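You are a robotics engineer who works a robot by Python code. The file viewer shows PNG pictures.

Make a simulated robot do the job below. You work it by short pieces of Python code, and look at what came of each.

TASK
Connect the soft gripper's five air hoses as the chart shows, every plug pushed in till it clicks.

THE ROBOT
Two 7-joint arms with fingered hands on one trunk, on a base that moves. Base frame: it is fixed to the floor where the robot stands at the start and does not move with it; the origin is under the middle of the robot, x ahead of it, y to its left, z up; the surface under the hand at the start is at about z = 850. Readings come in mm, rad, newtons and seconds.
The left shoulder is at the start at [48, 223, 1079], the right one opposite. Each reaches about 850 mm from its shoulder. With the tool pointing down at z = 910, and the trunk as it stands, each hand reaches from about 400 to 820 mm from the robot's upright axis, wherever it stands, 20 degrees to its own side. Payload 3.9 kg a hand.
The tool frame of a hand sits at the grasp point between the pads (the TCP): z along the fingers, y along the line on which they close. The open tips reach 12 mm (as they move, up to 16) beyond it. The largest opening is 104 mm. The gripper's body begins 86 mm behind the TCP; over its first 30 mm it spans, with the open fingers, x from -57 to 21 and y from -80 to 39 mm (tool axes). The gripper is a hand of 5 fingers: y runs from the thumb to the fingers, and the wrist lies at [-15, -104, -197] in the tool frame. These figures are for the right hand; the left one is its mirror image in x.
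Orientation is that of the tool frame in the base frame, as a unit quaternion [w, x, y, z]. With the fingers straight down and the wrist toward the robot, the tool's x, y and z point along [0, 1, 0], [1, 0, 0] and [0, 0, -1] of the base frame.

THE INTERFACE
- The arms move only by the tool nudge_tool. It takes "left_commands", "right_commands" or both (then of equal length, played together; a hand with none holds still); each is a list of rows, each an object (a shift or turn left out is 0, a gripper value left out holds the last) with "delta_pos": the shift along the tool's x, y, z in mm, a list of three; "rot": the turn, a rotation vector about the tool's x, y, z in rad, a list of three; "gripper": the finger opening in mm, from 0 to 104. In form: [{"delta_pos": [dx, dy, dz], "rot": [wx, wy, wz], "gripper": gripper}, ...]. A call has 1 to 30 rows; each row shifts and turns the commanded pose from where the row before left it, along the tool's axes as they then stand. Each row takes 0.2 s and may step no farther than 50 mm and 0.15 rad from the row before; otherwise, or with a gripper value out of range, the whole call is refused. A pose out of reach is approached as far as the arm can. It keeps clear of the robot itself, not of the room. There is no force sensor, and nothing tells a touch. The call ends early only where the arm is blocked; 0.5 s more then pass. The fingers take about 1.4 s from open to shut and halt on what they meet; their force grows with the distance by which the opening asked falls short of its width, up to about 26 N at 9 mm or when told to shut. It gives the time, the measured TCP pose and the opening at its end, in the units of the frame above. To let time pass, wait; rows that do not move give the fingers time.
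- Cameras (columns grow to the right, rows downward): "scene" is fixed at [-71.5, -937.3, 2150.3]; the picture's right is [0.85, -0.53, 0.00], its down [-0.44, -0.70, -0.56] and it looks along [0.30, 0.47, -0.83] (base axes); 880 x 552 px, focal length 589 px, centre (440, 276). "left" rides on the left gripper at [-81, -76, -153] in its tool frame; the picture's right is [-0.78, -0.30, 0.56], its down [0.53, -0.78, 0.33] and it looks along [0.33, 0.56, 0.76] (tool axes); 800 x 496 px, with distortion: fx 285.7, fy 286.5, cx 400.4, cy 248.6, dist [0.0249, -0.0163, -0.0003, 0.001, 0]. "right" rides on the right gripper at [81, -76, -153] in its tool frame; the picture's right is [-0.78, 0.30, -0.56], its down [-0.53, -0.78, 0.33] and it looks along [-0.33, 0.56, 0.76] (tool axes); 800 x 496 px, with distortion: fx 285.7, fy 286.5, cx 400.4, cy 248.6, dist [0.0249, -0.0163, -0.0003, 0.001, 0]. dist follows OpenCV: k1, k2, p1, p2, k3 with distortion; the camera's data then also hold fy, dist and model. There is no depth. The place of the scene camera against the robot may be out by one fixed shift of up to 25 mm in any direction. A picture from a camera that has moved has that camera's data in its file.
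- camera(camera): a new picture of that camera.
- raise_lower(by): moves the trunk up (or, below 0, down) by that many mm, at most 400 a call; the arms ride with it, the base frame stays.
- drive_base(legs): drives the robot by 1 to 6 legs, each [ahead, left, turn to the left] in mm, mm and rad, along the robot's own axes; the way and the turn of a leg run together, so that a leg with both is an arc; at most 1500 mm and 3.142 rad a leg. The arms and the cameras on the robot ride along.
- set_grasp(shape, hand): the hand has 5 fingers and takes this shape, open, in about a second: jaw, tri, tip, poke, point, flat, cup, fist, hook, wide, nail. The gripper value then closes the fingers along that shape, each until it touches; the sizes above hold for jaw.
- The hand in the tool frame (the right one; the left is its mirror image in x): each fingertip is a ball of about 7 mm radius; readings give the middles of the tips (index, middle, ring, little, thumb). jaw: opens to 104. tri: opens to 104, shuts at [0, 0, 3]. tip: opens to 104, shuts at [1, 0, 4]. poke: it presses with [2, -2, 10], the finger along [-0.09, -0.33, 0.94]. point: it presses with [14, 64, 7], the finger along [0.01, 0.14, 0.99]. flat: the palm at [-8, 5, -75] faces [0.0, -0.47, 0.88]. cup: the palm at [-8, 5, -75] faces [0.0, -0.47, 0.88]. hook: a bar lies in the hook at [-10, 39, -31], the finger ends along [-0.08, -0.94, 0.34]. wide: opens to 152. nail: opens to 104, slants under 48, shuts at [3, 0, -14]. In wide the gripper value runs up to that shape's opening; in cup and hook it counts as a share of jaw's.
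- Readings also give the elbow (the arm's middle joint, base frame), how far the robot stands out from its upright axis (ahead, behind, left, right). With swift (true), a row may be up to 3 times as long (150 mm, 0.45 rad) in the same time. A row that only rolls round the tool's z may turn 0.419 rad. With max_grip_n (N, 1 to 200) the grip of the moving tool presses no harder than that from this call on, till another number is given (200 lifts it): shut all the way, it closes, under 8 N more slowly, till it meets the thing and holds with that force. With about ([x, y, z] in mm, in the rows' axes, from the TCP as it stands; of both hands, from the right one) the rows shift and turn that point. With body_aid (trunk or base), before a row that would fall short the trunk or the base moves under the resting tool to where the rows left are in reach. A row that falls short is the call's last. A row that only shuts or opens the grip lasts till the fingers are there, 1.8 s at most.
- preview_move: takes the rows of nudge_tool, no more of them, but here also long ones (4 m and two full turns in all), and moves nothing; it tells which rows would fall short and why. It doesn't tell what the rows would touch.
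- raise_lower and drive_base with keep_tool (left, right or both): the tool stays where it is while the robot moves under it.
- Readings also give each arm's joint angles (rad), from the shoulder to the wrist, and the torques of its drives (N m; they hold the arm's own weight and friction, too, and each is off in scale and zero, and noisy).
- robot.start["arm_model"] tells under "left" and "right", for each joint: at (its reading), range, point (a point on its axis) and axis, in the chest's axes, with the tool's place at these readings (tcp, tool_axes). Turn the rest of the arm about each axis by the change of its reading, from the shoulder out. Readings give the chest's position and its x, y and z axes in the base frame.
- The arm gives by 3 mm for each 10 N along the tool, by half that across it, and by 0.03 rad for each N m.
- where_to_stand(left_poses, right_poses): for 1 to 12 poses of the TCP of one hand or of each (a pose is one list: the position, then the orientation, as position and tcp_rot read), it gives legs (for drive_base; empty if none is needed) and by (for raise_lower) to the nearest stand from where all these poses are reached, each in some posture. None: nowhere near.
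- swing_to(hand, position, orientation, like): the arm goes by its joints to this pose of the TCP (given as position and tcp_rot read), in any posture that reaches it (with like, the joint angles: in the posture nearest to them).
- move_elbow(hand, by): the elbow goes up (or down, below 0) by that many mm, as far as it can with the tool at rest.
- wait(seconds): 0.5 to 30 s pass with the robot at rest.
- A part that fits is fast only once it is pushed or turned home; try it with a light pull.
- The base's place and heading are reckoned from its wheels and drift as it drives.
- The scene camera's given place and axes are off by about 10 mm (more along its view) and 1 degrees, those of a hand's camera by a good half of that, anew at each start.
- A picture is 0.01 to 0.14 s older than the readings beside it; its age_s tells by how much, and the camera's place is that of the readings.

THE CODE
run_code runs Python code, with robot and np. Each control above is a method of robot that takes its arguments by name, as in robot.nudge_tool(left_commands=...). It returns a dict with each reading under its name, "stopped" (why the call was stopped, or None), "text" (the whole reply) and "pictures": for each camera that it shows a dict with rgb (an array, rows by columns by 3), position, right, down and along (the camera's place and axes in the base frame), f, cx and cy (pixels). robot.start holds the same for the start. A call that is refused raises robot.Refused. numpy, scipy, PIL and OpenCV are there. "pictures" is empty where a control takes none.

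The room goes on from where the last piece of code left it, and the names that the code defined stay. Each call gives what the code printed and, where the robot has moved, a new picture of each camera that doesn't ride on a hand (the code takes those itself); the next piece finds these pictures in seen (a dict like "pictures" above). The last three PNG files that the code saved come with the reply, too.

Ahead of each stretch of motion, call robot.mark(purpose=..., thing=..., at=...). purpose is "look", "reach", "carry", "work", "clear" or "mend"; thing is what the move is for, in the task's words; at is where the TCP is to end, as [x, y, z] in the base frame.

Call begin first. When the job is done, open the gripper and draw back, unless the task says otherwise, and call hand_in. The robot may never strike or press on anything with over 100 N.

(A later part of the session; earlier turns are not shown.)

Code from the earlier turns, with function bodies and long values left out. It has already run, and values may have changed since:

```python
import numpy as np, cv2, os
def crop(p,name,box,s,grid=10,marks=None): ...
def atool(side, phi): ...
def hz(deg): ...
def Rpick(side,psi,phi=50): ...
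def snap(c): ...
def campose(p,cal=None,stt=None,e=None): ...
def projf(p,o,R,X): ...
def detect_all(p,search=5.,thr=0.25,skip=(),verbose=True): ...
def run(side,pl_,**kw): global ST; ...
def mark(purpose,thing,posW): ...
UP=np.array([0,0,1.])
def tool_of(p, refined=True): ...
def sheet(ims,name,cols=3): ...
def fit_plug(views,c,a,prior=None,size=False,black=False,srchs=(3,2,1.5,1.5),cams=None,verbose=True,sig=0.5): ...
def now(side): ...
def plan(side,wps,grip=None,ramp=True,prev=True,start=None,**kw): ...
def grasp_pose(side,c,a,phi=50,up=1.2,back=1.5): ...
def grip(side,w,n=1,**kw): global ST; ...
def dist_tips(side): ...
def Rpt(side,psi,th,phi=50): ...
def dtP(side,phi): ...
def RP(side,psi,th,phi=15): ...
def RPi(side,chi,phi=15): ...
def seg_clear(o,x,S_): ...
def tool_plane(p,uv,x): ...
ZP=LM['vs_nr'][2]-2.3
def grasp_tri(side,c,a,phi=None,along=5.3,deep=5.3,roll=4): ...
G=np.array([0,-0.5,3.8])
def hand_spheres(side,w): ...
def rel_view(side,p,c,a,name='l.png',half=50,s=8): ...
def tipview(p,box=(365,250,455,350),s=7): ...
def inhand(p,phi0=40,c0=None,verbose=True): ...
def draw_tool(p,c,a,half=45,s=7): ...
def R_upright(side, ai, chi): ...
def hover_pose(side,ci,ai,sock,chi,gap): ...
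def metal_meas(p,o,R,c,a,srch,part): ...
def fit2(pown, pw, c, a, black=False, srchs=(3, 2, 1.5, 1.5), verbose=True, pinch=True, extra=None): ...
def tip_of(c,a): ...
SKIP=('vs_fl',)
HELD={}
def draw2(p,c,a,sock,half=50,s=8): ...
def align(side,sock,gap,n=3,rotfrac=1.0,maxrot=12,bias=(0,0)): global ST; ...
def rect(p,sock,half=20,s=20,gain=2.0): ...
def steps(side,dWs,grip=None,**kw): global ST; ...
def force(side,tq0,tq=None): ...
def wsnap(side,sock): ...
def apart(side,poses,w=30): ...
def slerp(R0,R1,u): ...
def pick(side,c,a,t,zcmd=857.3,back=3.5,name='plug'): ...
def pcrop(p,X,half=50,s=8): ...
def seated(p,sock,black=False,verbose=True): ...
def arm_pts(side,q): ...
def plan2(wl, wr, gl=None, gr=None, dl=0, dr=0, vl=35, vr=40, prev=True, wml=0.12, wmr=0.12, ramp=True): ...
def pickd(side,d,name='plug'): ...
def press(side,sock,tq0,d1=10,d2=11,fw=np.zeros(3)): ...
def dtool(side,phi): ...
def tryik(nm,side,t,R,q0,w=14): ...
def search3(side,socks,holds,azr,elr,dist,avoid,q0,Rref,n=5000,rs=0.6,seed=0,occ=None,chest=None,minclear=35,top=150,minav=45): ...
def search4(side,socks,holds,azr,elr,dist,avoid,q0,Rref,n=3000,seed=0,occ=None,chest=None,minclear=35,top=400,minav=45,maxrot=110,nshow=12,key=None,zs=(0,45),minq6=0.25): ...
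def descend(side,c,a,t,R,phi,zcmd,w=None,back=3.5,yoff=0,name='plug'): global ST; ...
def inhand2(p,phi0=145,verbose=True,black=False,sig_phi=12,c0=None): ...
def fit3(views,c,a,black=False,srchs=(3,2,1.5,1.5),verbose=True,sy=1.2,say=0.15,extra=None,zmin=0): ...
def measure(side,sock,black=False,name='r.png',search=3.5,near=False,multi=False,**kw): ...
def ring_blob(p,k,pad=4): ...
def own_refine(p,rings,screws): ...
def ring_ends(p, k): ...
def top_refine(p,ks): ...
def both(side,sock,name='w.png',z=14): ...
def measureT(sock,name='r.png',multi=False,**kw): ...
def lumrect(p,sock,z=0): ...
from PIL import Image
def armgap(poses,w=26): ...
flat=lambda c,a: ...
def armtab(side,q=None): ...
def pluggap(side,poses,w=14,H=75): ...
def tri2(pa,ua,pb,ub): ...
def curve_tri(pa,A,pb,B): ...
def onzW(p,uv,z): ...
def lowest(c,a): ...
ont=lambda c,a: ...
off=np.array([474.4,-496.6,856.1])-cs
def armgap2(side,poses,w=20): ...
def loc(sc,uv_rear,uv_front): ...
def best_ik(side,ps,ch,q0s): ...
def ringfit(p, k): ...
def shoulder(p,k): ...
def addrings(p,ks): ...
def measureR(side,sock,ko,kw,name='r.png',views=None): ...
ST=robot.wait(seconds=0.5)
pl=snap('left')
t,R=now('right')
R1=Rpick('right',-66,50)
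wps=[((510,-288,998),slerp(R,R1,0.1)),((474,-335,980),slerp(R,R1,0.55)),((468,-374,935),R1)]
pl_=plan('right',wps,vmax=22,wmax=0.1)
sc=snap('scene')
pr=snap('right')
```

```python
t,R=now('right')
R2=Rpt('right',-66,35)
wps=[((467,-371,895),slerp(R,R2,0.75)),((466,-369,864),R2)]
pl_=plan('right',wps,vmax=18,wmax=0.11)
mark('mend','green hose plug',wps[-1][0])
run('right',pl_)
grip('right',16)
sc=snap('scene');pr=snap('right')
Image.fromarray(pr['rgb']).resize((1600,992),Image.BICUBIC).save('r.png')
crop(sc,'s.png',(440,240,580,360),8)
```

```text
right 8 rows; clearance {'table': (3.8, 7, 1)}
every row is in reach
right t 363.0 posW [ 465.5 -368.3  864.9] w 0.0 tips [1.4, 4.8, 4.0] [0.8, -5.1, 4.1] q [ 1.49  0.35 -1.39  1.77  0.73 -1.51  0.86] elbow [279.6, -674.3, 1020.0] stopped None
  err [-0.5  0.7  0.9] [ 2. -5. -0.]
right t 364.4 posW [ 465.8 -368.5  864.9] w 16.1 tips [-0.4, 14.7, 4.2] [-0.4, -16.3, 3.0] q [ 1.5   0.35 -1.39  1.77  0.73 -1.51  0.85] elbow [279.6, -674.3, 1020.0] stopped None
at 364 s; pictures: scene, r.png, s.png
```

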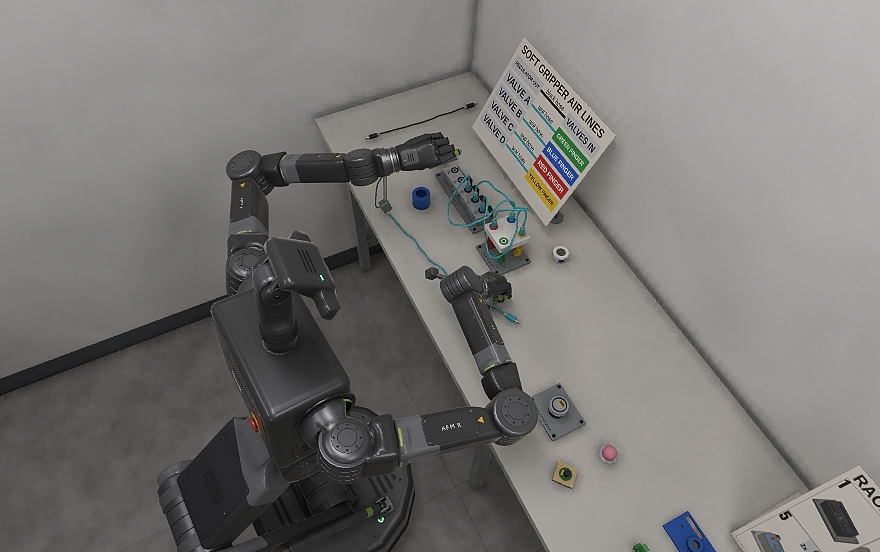

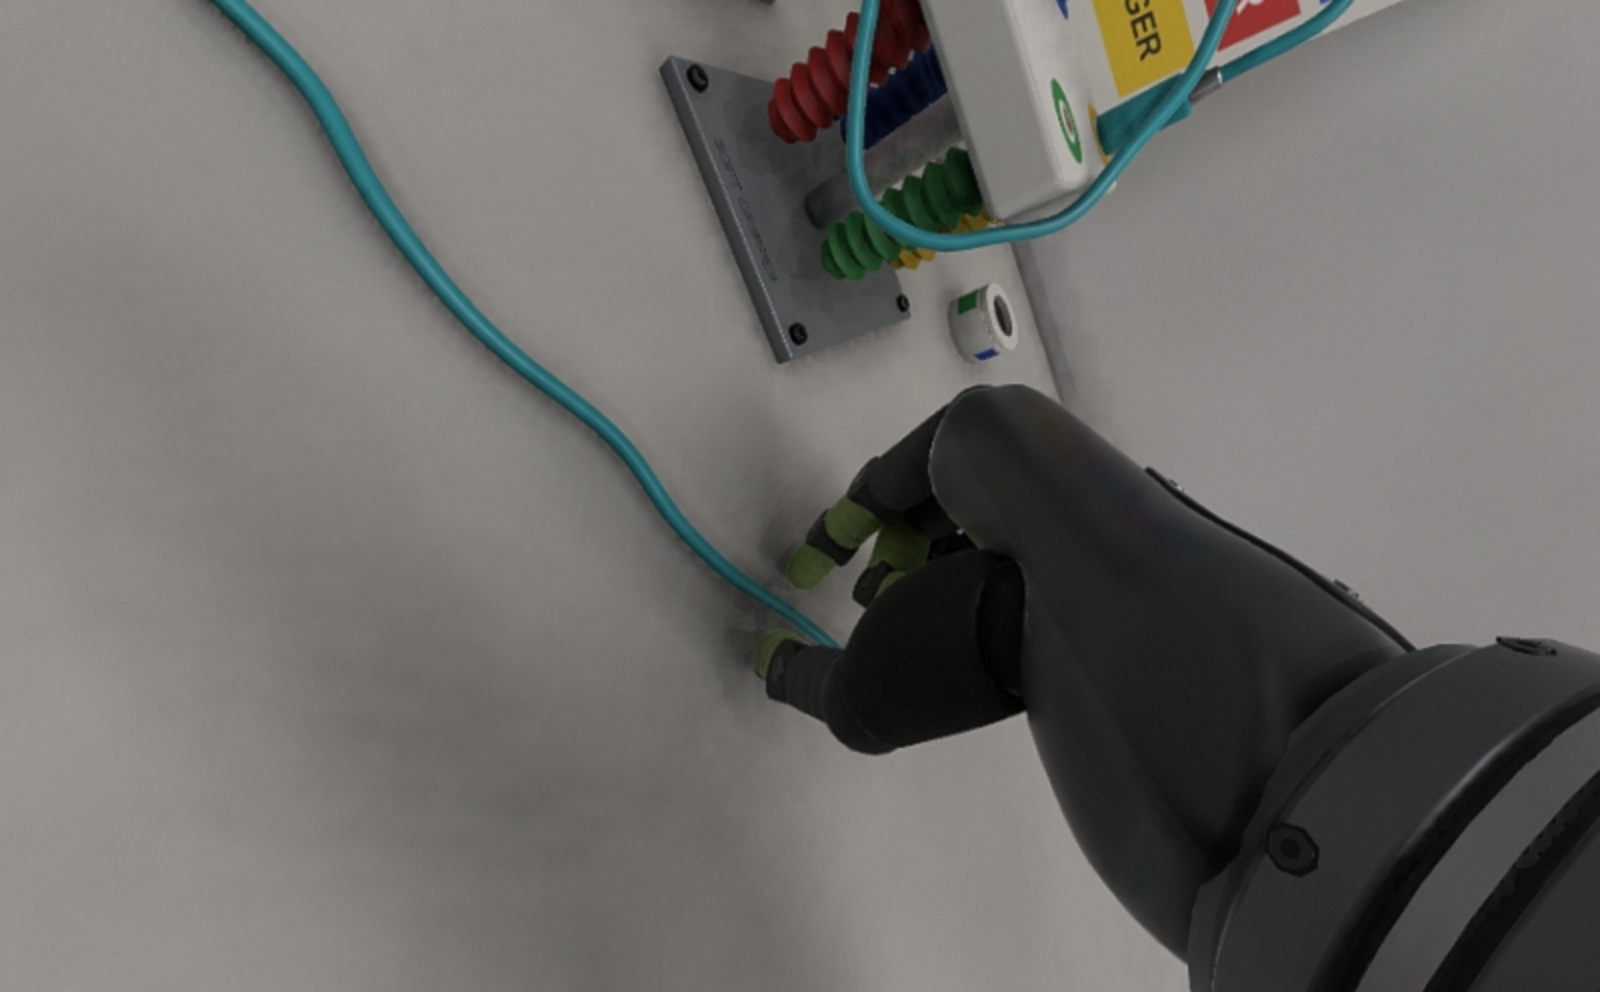

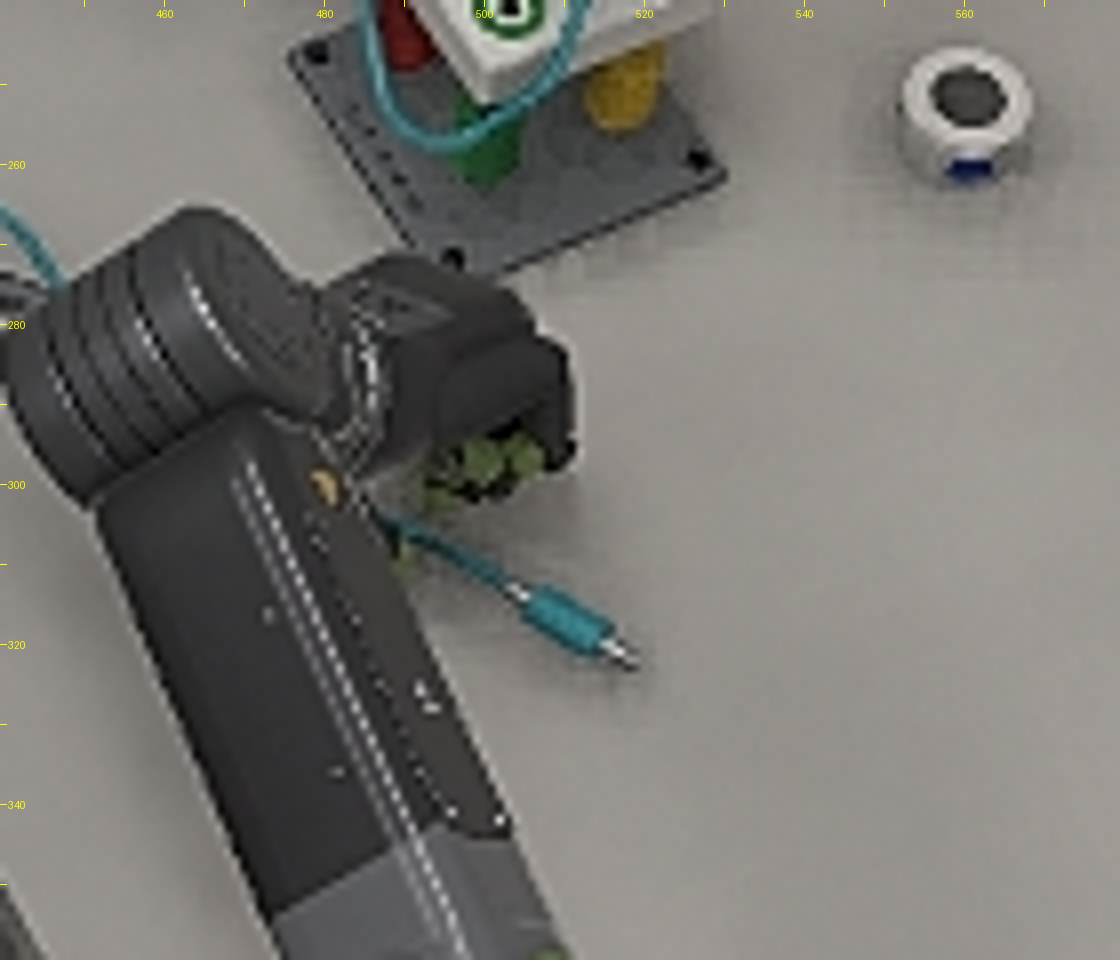

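```python
print(off)
c,a=loc(sc,(505.8,314.3),(515.2,320.3));print(c,a,np.degrees(np.arctan2(a[1],a[0])))
c2,a2=loc(sc,(503,312.6),(519,322.6));print(c2,np.degrees(np.arctan2(a2[1],a2[0])))
crop(sc,'s.png',(495,302,527,332),30,grid=2)
print(G,HELD['c'],HELD['a'])
```

```text
[ 0.421 -1.356 -0.046]
[ 488.266 -421.703  856.146] [ 0.353 -0.935  0.   ] -69.2993984684827
[ 488.804 -422.999  856.146] -68.68461663593745
[ 0.  -0.5  3.8] [-3.382  0.65   5.089] [-0.73   0.047  0.682]
at 364 s; pictures: s.png
```

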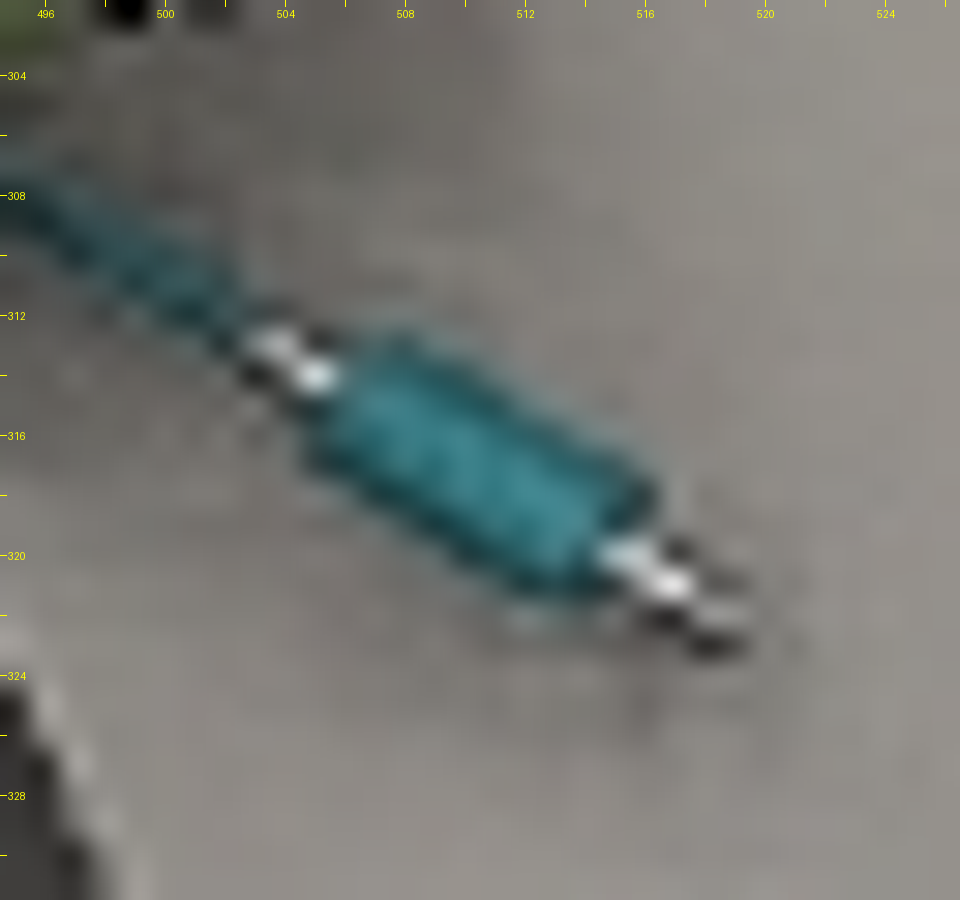

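```python
c=c+off;c[2]=ZP;a=hz(-69);c_sc=c.copy()
pg,Rg=grasp_pose('right',c,a,phi=50,up=0,back=4)
t,R=now('right')
wps=[((t+pg)/2*[1,1,0]+[0,0,882],slerp(R,Rg,0.55)),(pg+UP*18,Rg)]
pl_=plan('right',wps,grip=28,vmax=18,wmax=0.11)
mark('reach','green hose plug',wps[-1][0])
run('right',pl_)
sc=snap('scene');pr=snap('right')
def flat(c,a): return [(c[2]-ZP)/0.2,a[2]/0.01]
detect_all(pr,3,skip=SKIP,verbose=False)
c,a=fit_plug([pr],c_sc,a,prior=lambda c,a:flat(c,a)+[(c-c_sc)@hz(-69)/1.0])
t,R=tool_of(pr);print('in tool',((c-t)@R).round(1))
sheet([draw2(pr,c,a,c),draw2(sc,c,a,c,half=25,s=16)],'r.png')
```

```text
right 8 rows; clearance {'table': (7.0, 0, 1)}
every row is in reach
right t 366.3 posW [ 486.4 -416.   876.1] w 27.7 tips [-0.2, 21.1, 4.3] [0.5, -21.9, 2.9] q [ 1.63  0.2  -1.68  1.68  0.52 -1.81  0.76] elbow [296.5, -627.2, 1057.7] stopped None
  err [-0.3  0.4 -0.5] [-4.  4. -4.]
plug [ 493.76 -427.77  856.21] [ 0.379 -0.926  0.005] az -67.8 n [38] rms 1.09 sd [0.59 0.89 0.2  0.43 0.16] 
in tool [ 8.5  2.7 23.5]
at 366 s; pictures: scene, r.png
```

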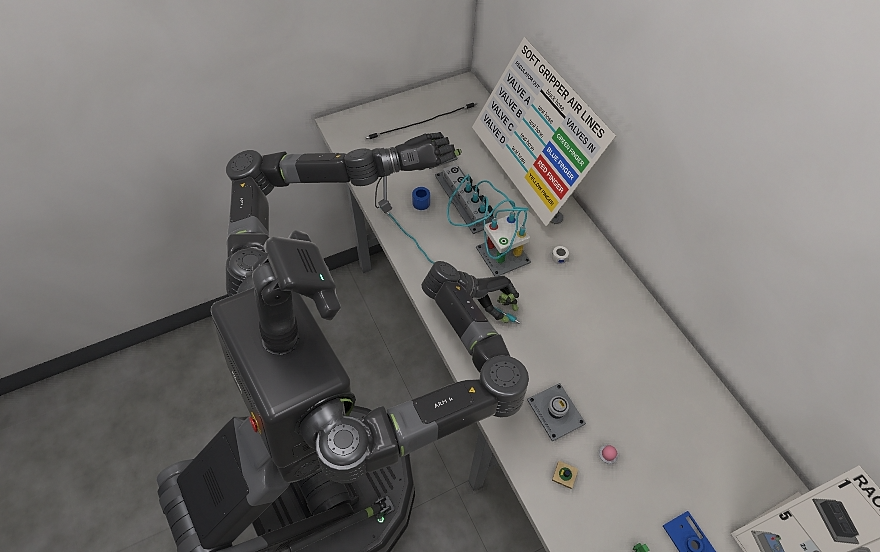

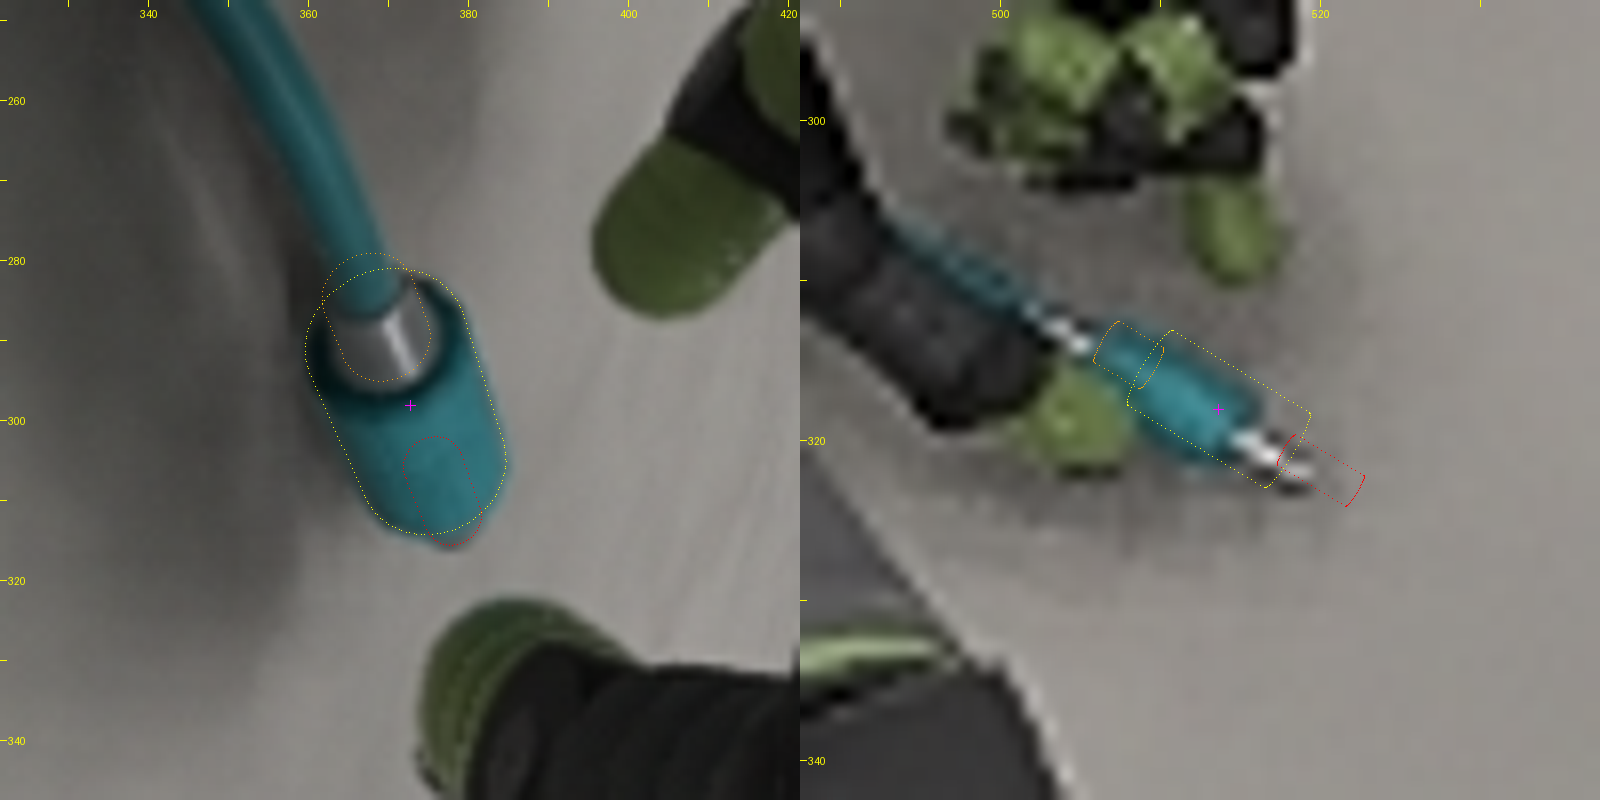

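```python
T=np.array(ST['right_fingertips']);tipsW=t+T[[0,4]]@R.T;print(tipsW.round(1))
uv=projf(sc,*campose(sc),tipsW)[0];print(uv)
c3,a3=fit_plug([pr],c_sc,a,prior=lambda c,a:[a[2]/0.01,(c-c_sc)@hz(-69)/0.2],srchs=(5,4,3,2,1.5))
print('in tool',((c3-t)@R).round(1), 'from tips',((c3-tipsW.mean(0))@np.c_[a3,np.cross(UP,a3),UP]).round(1))
sheet([draw2(pr,c3,a3,c3),crop(sc,None,(490,295,530,335),20,grid=2,marks=uv)],'r.png')
```

```text
[[ 507.8 -412.7  875.2]
 [ 467.  -426.6  875.6]]
[[515.539 307.371]
 [505.62  318.791]]
plug [ 489.55 -422.8   857.83] [ 0.379 -0.925  0.007] az -67.7 n [37] rms 0.83 sd [0.31 0.21 0.23 0.53 0.21] 
in tool [11.2  0.5 17.7] from tips [  3.6   0.8 -17.6]
at 366 s; pictures: r.png
```

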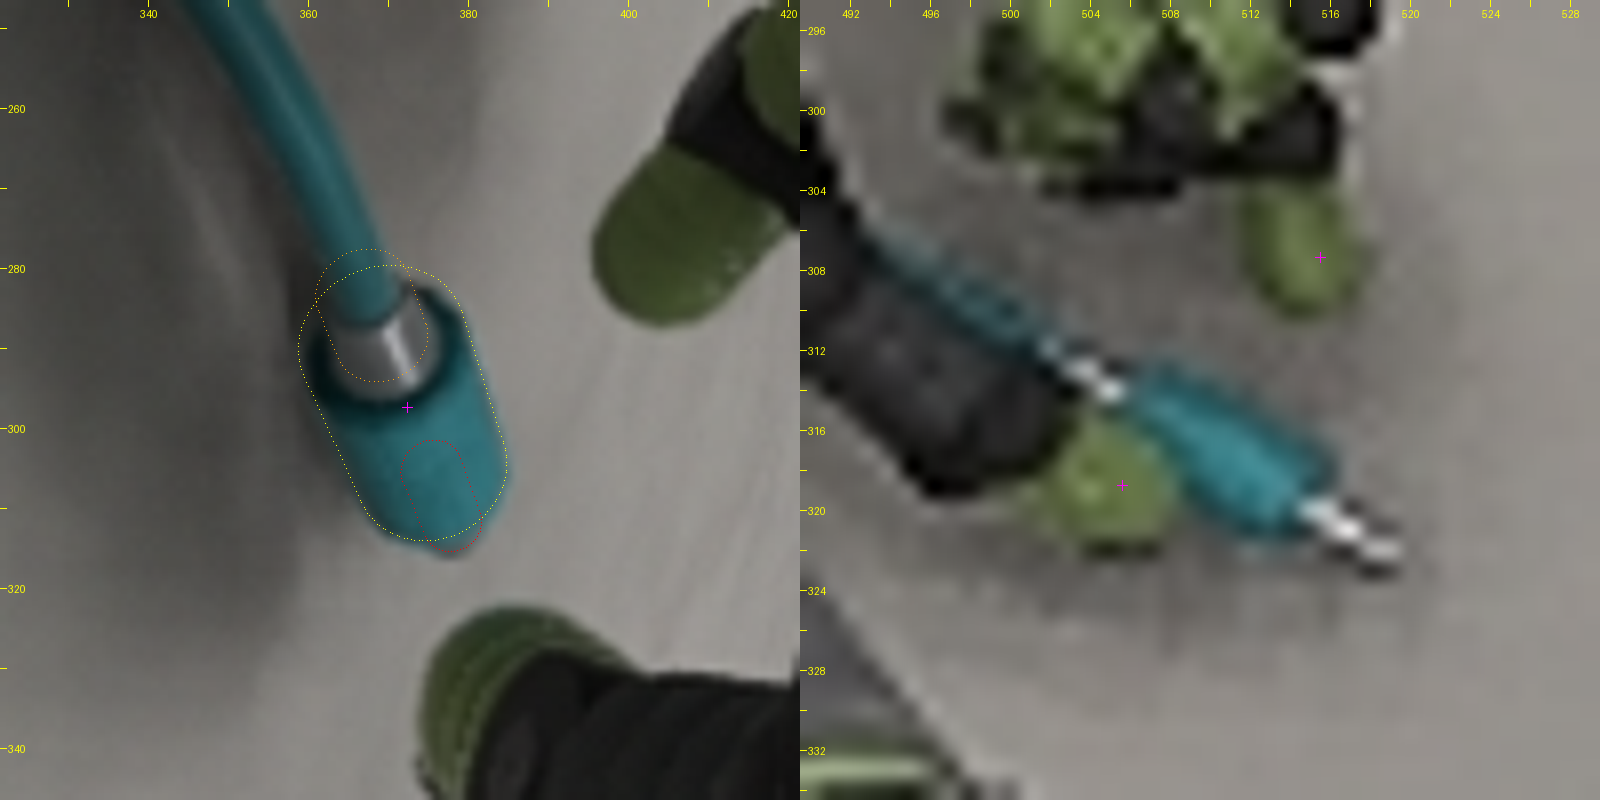

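```python
c=np.array([490.4,-424.5,ZP]);a=hz(-68)
t,R=now('right');print(t.round(1))
descend('right',c,a,t,R,50,857.5,w=24,back=4,name='green hose plug')
pr=snap('right');pcrop(pr,c).save('r.png');t,R=now('right');print(t.round(1))
```

```text
[ 486.8 -417.   877.8]
down [  1.4  -0.9 -20.3]
right t 367.6 posW [ 486.6 -415.1  859.1] w 25.0 tips [0.5, 19.2, 3.4] [-1.0, -20.3, 3.0] q [ 1.6   0.2  -1.7   1.68  0.47 -1.78  0.77] elbow [293.2, -624.6, 1043.9] stopped None
(array([ 0.3, -1.9,  7. ]), 6.9)
[ 487.3 -416.6  858.9]
at 368 s; pictures: scene, r.png
```

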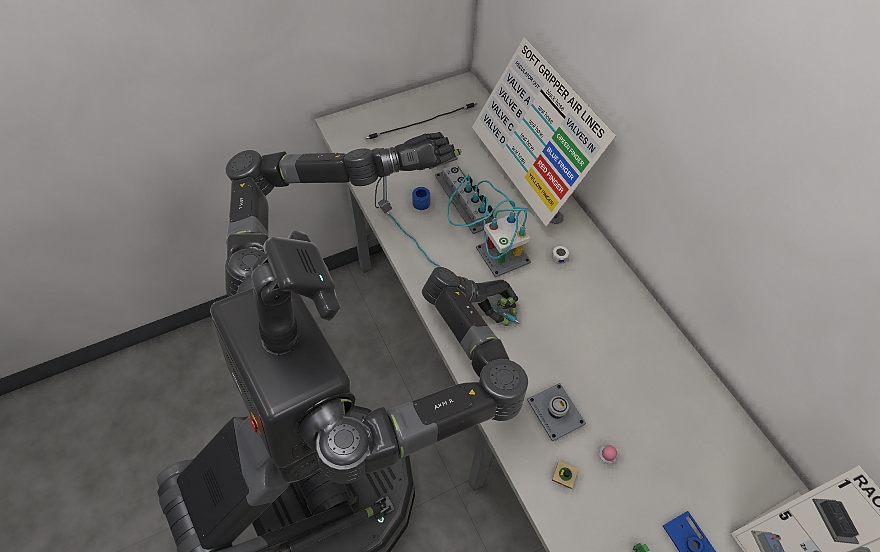

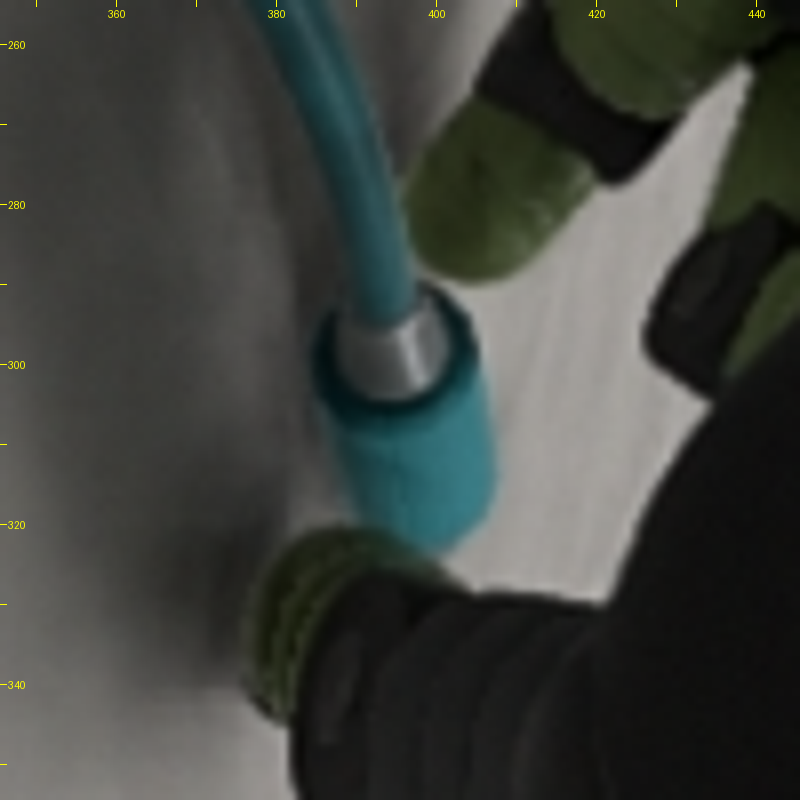

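```python
grip('right',0,n=5,max_grip_n=6);D=dist_tips('right');print('D',D)
if 22<D<28:
    t,R=now('right');mark('carry','green hose plug',t+UP*30)
    steps('right',[[0,0,4],[0,0,10],[0,0,16]],max_grip_n=8);print('D',dist_tips('right'))
pr=snap('right');ci,ai=inhand2(pr,phi0=45,sig_phi=8);t,R=tool_of(pr)
sc=snap('scene')
sheet([draw2(pr,t+R@ci,R@ai,t+R@ci),draw2(sc,t+R@ci,R@ai,t+R@ci,half=25,s=16)],'r.png')
```

```text
right t 369.1 posW [ 488.9 -415.   860.8] w 4.7 tips [0.3, 13.2, 5.2] [-0.1, -10.3, 3.7] q [ 1.6   0.2  -1.71  1.68  0.47 -1.78  0.77] elbow [292.8, -627.1, 1042.0] stopped None
D 23.6
right t 370.3 posW [ 488.  -416.7  887.4] w 3.4 tips [0.3, 12.2, 4.9] [0.2, -12.2, 3.1] q [ 1.65  0.21 -1.68  1.7   0.53 -1.8   0.74] elbow [296.6, -628.9, 1060.0] stopped None
  asked [ 0  0 30] moved [-0.25 -1.97 26.07] turn [-1. 14. -2.] tq [16.03, -1.02, 6.35, 0.35, -0.88, -0.14, 0.03]
D 24.5
in hand c [-10.1   3.5  20.1] a [-0.577  0.139  0.805] phi 54.4 along 19.4 out 0.9 score 15.2
at 370 s; pictures: scene, r.png
```

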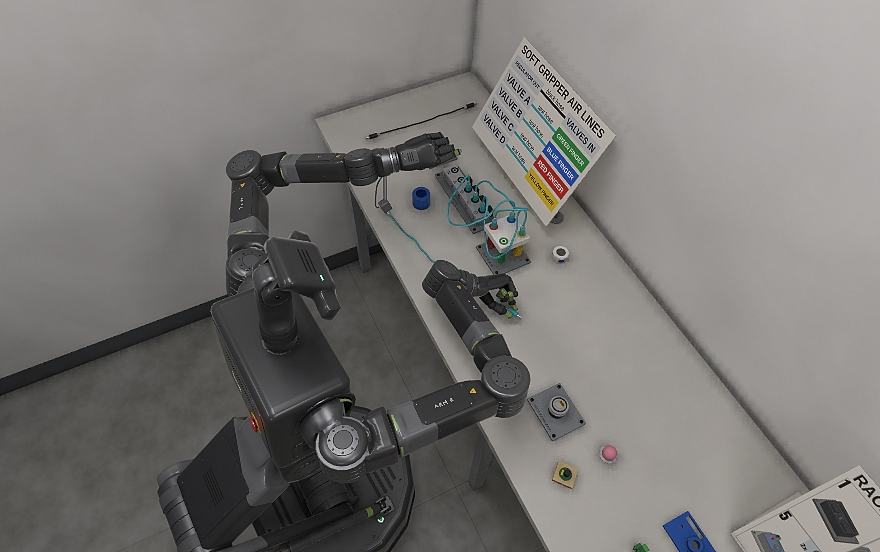

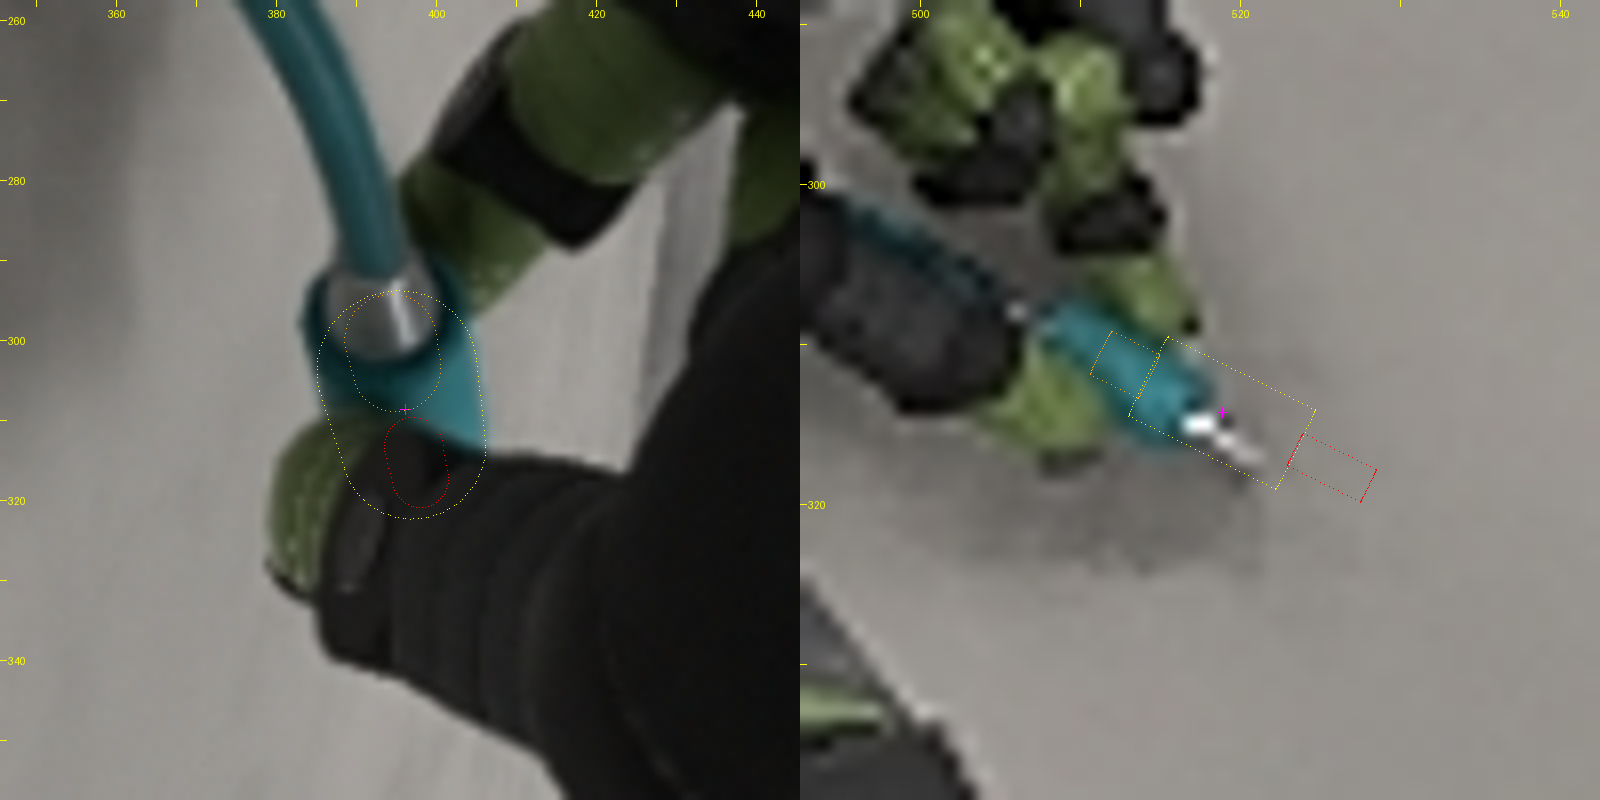

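```python
HELD['c']=np.array([-2.5,0.2,6.0]);HELD['a']=atool('right',47)
t,R=now('right')
ph,Rh=hover_pose('right',HELD['c'],HELD['a'],'green',97,12);print(ph.round(1),Rh.round(2))
wps=[((486,-408,918),Rpt('right',-68,18)),((490,-372,975),Rpt('right',-70,55))]
pl_=plan('right',wps,vmax=25,wmax=0.11)
mark('carry','green hose plug',ph)
run('right',pl_,max_grip_n=12);print('D',dist_tips('right'))
pr=snap('right');t,R=tool_of(pr);sc=snap('scene')
sheet([draw2(pr,t+R@HELD['c'],R@HELD['a'],t),draw2(sc,t+R@HELD['c'],R@HELD['a'],t,half=50,s=8)],'r.png')
```

```text
[ 559.1 -275.1 1002.8] [[-0.09  0.99 -0.08]
 [ 0.73  0.12  0.68]
 [ 0.68  0.   -0.73]]
right 11 rows; clearance {'table': (32.0, 0, 1)}
every row is in reach
right t 372.9 posW [ 488.8 -372.3  974.7] w 4.5 tips [0.3, 12.2, 4.9] [0.4, -11.3, 2.7] q [ 1.58  0.41 -1.1   1.64  1.06 -1.48  0.79] elbow [277.8, -694.4, 1046.8] stopped None
  err [-1.2 -0.3 -0.3] [-1. -1.  3.]
D 23.6
at 374 s; pictures: scene, r.png
```

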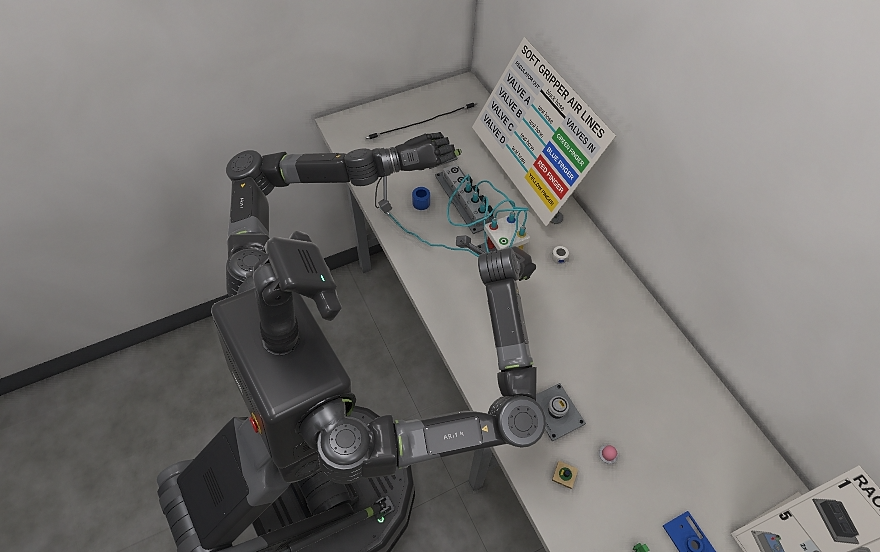

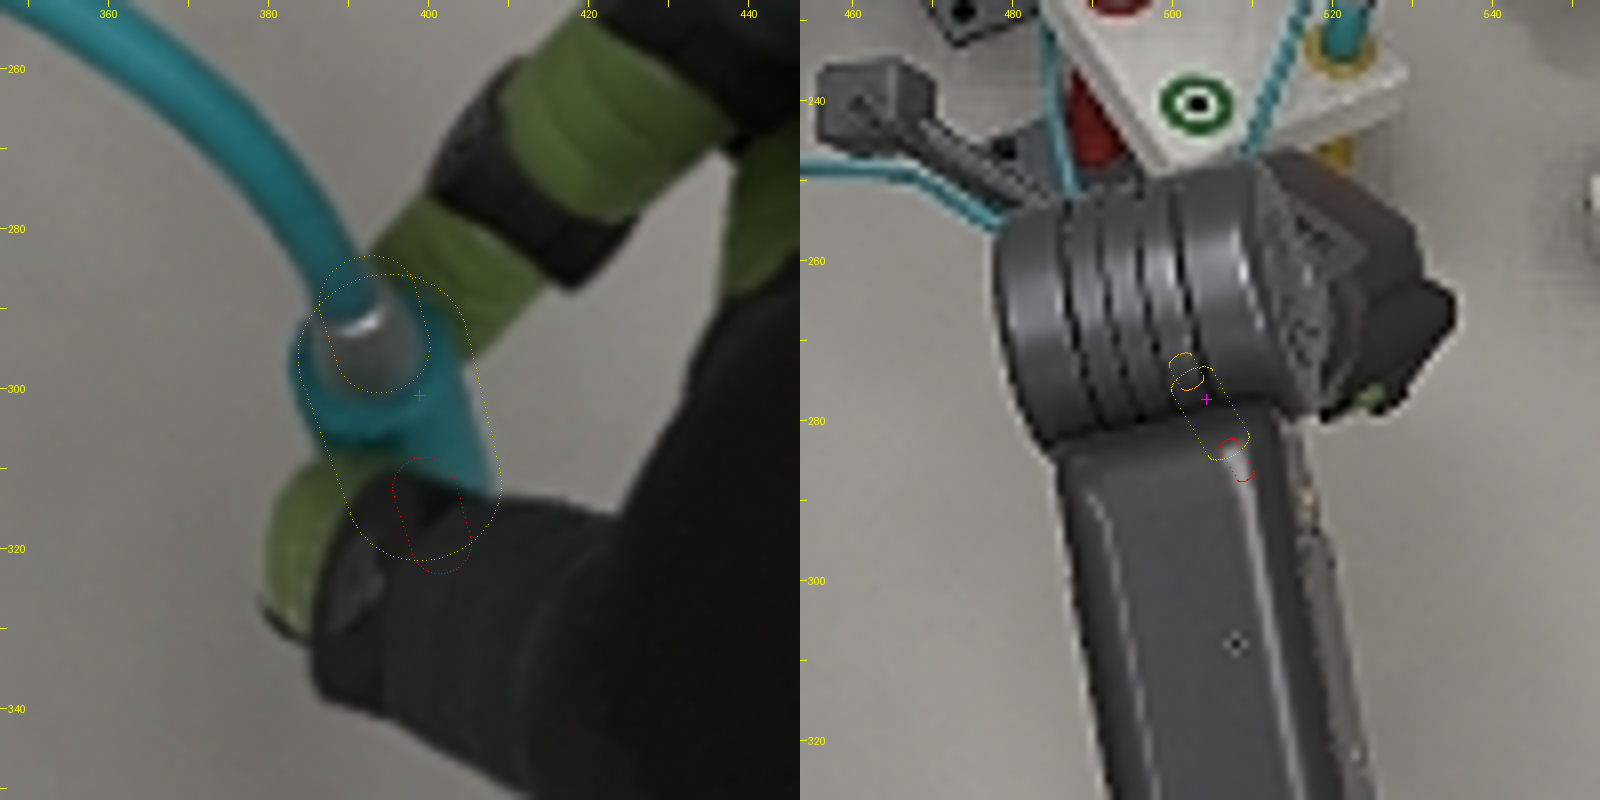

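```python
HELD['c']=np.array([-1.8,-0.3,6.0]);HELD['a']=atool('right',45)
ph,Rh=hover_pose('right',HELD['c'],HELD['a'],'green',97,12)
wps=[((522,-318,1012),Rpt('right',-77,82)),(ph+[-4,-5,8],Rh),(ph,Rh)]
pl_=plan('right',wps,vmax=22,wmax=0.1)
mark('carry','green hose plug',ph)
run('right',pl_,max_grip_n=14);print('D',dist_tips('right'))
c,a=measureR('right','green',['red','blue'],['blue','yellow'])
```

```text
right 10 rows; clearance {'stand': (32.5, 9, 1)}
every row is in reach
right t 376.0 posW [ 561.4 -274.4 1000.6] w 3.3 tips [1.3, 13.4, 5.3] [0.4, -11.3, 2.7] q [ 1.42  0.23 -0.89  1.31  1.1  -1.08  1.02] elbow [284.3, -640.6, 1001.0] stopped None
  err [ 1.7  1.3 -1.6] [4. 2. 0.]
D 24.9
  view 281 n 10 res [0.2 0.3 0.2 0.6 0.7 0.9 2.  0.2 0.1 0.3] e [ 0.7  1.4 -0.4] [1.14 0.22 0.79]
  view 282 n 2 res [0.8 0.6] e [-0.3  0.3  1.2] [-0.22  0.94 -0.3 ]
fit n [22, 20, 12, 9] rms 1.09 axis [-0.035  0.017 -0.999] in tool [-1.8  0.3  7.3] phi 46.0 ay -0.031 along 4.2 out 0.3
tip-sock [1.91 2.11 9.08] tilt 2.2 D 24.9 ['OUT', 'IN', 'vs_nr', 'rs_nl', 'rs_nr', 'rs_fr', 'gs_nl', 'gs_nr', 'red', 'blue'] ['blue', 'yellow']
at 376 s; pictures: scene, r.png
```

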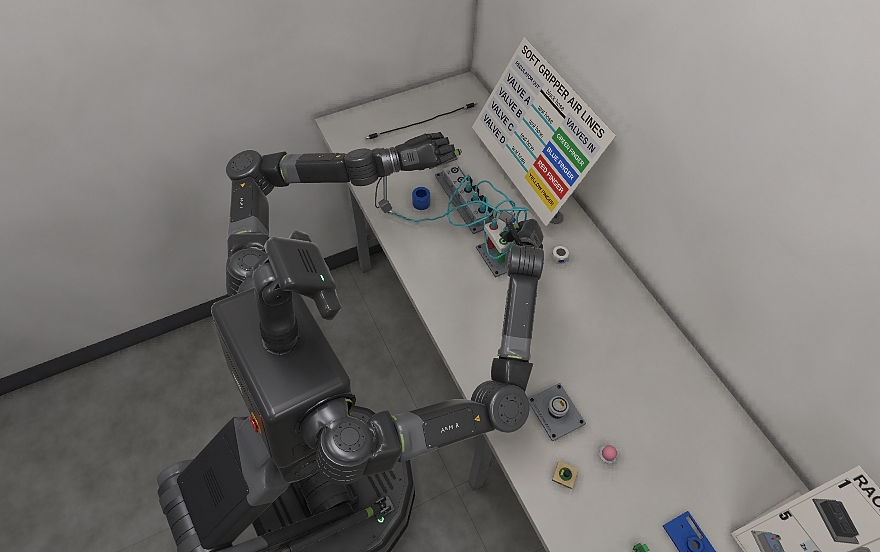

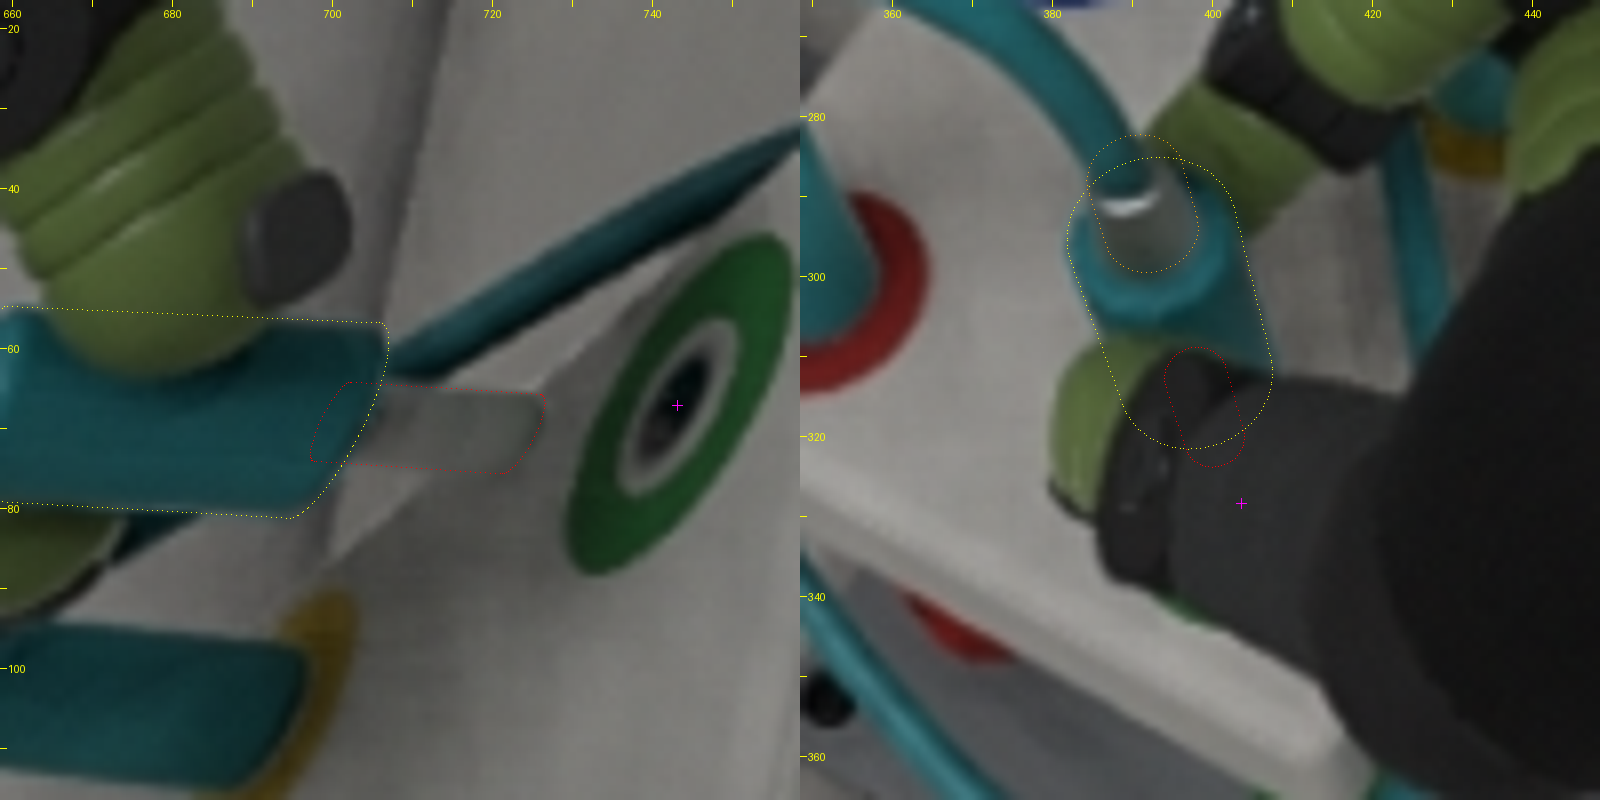

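```python
mark('carry','green hose plug',now('right')[0]-UP*6)
align('right','green',3)
c,a=measureR('right','green',['red','blue'],['blue','yellow'])
```

```text
align: shift [-1.9 -2.1 -6.1] turn [-0.9 -2.  -0. ] {'stand': (24.0, 0, 1)}
right t 377.3 posW [ 558.7 -275.9  994.5] w 3.3 tips [1.3, 13.4, 5.3] [0.4, -11.3, 2.7] q [ 1.4   0.25 -0.91  1.36  1.06 -1.06  1.04] elbow [286.0, -646.8, 995.5] stopped None
  view 283 n 6 res [0.2 0.2 0.3 0.4 0.4 0.6] e [0.5 0.8 0.7] [-0.42 -0.43 -0.42]
  view 284 n 2 res [1.1 0.9] e [0.3 0.3 1.7] [-0.38  1.04 -0.43]
fit n [21, 20, 12, 10] rms 1.21 axis [-0.003  0.002 -1.   ] in tool [-1.9  0.   7.1] phi 46.1 ay -0.035 along 4.1 out 0.2
tip-sock [-0.59 -0.34  2.87] tilt 0.2 D 24.9 ['IN', 'vs_nr', 'gs_nl', 'gs_nr', 'red', 'blue'] ['blue', 'yellow']
at 378 s; pictures: scene, r.png
```

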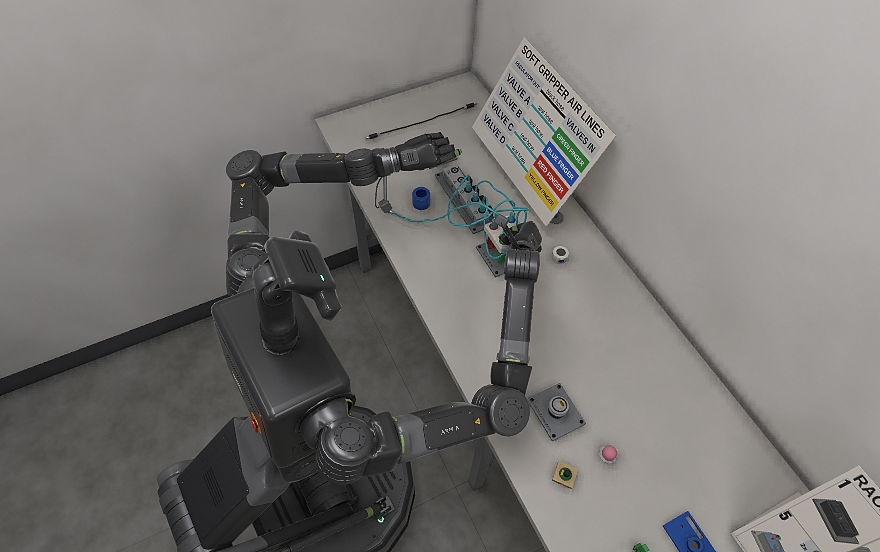

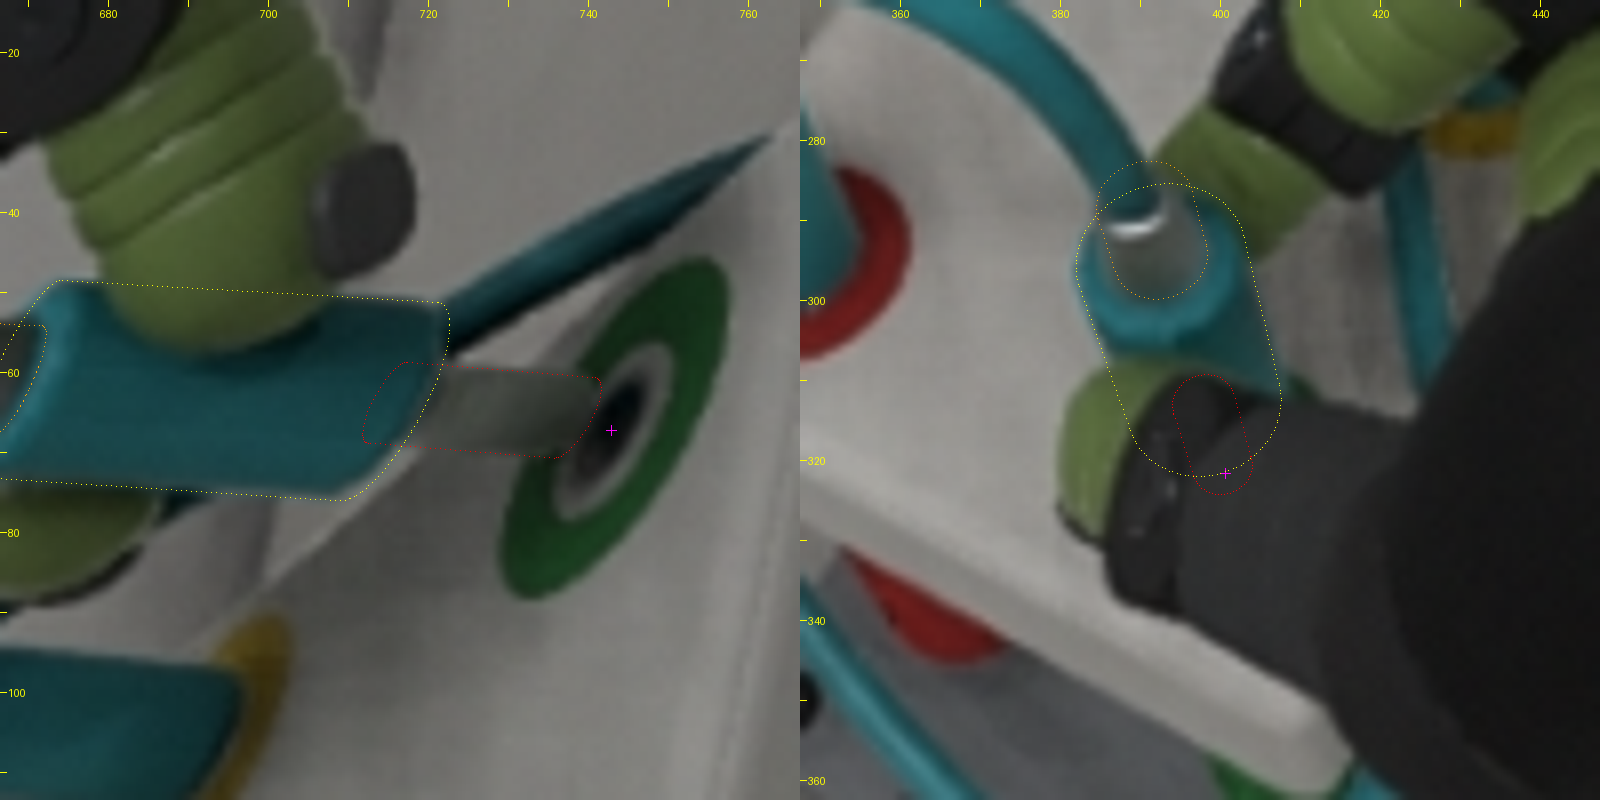

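```python
tq0=list(ST['right_joint torques'])
mark('work','green hose plug',now('right')[0]-UP*15.5)
steps('right',[[0.4,0.4,-3],[0,0,-3],[0,0,-3]]);print(force('right',tq0))
c,a=measureR('right','green',['red','blue'],['blue','yellow'])
```

```text
right t 378.8 posW [ 558.  -274.6  987.1] w 5.1 tips [0.0, 12.3, 5.4] [0.7, -10.0, 3.1] q [ 1.38  0.25 -0.91  1.35  1.05 -1.05  1.03] elbow [281.6, -646.4, 992.0] stopped None
  asked [ 0.4  0.4 -9. ] moved [-0.03  1.03 -6.7 ] turn [-0. -1. -1.] tq [15.69, -0.45, 4.72, 3.44, 0.0, 0.41, -0.08]
(array([1.5, 0.7, 3. ]), 3.2)
  view 285 n 8 res [0.1 0.3 0.2 0.6 0.1 0.3 0.3 0.3] e [-0.3 -0.1  0.3] [-0.5  -0.12  0.57]
  view 286 n 2 res [0.8 0.8] e [ 0.8  0.8 -0. ] [-0.22  0.13 -0.73]
fit n [12, 22, 3, 8] rms 1.11 axis [ 0.006 -0.069 -0.998] in tool [-1.3  1.1  6.1] phi 42.0 ay -0.035 along 2.5 out 0.3
tip-sock [ 0.73 -0.79 -3.26] tilt 4.0 D 22.4 ['OUT', 'IN', 'vs_nr', 'rs_nl', 'gs_nl', 'gs_nr', 'red', 'blue'] ['blue', 'yellow']
at 380 s; pictures: scene, r.png
```

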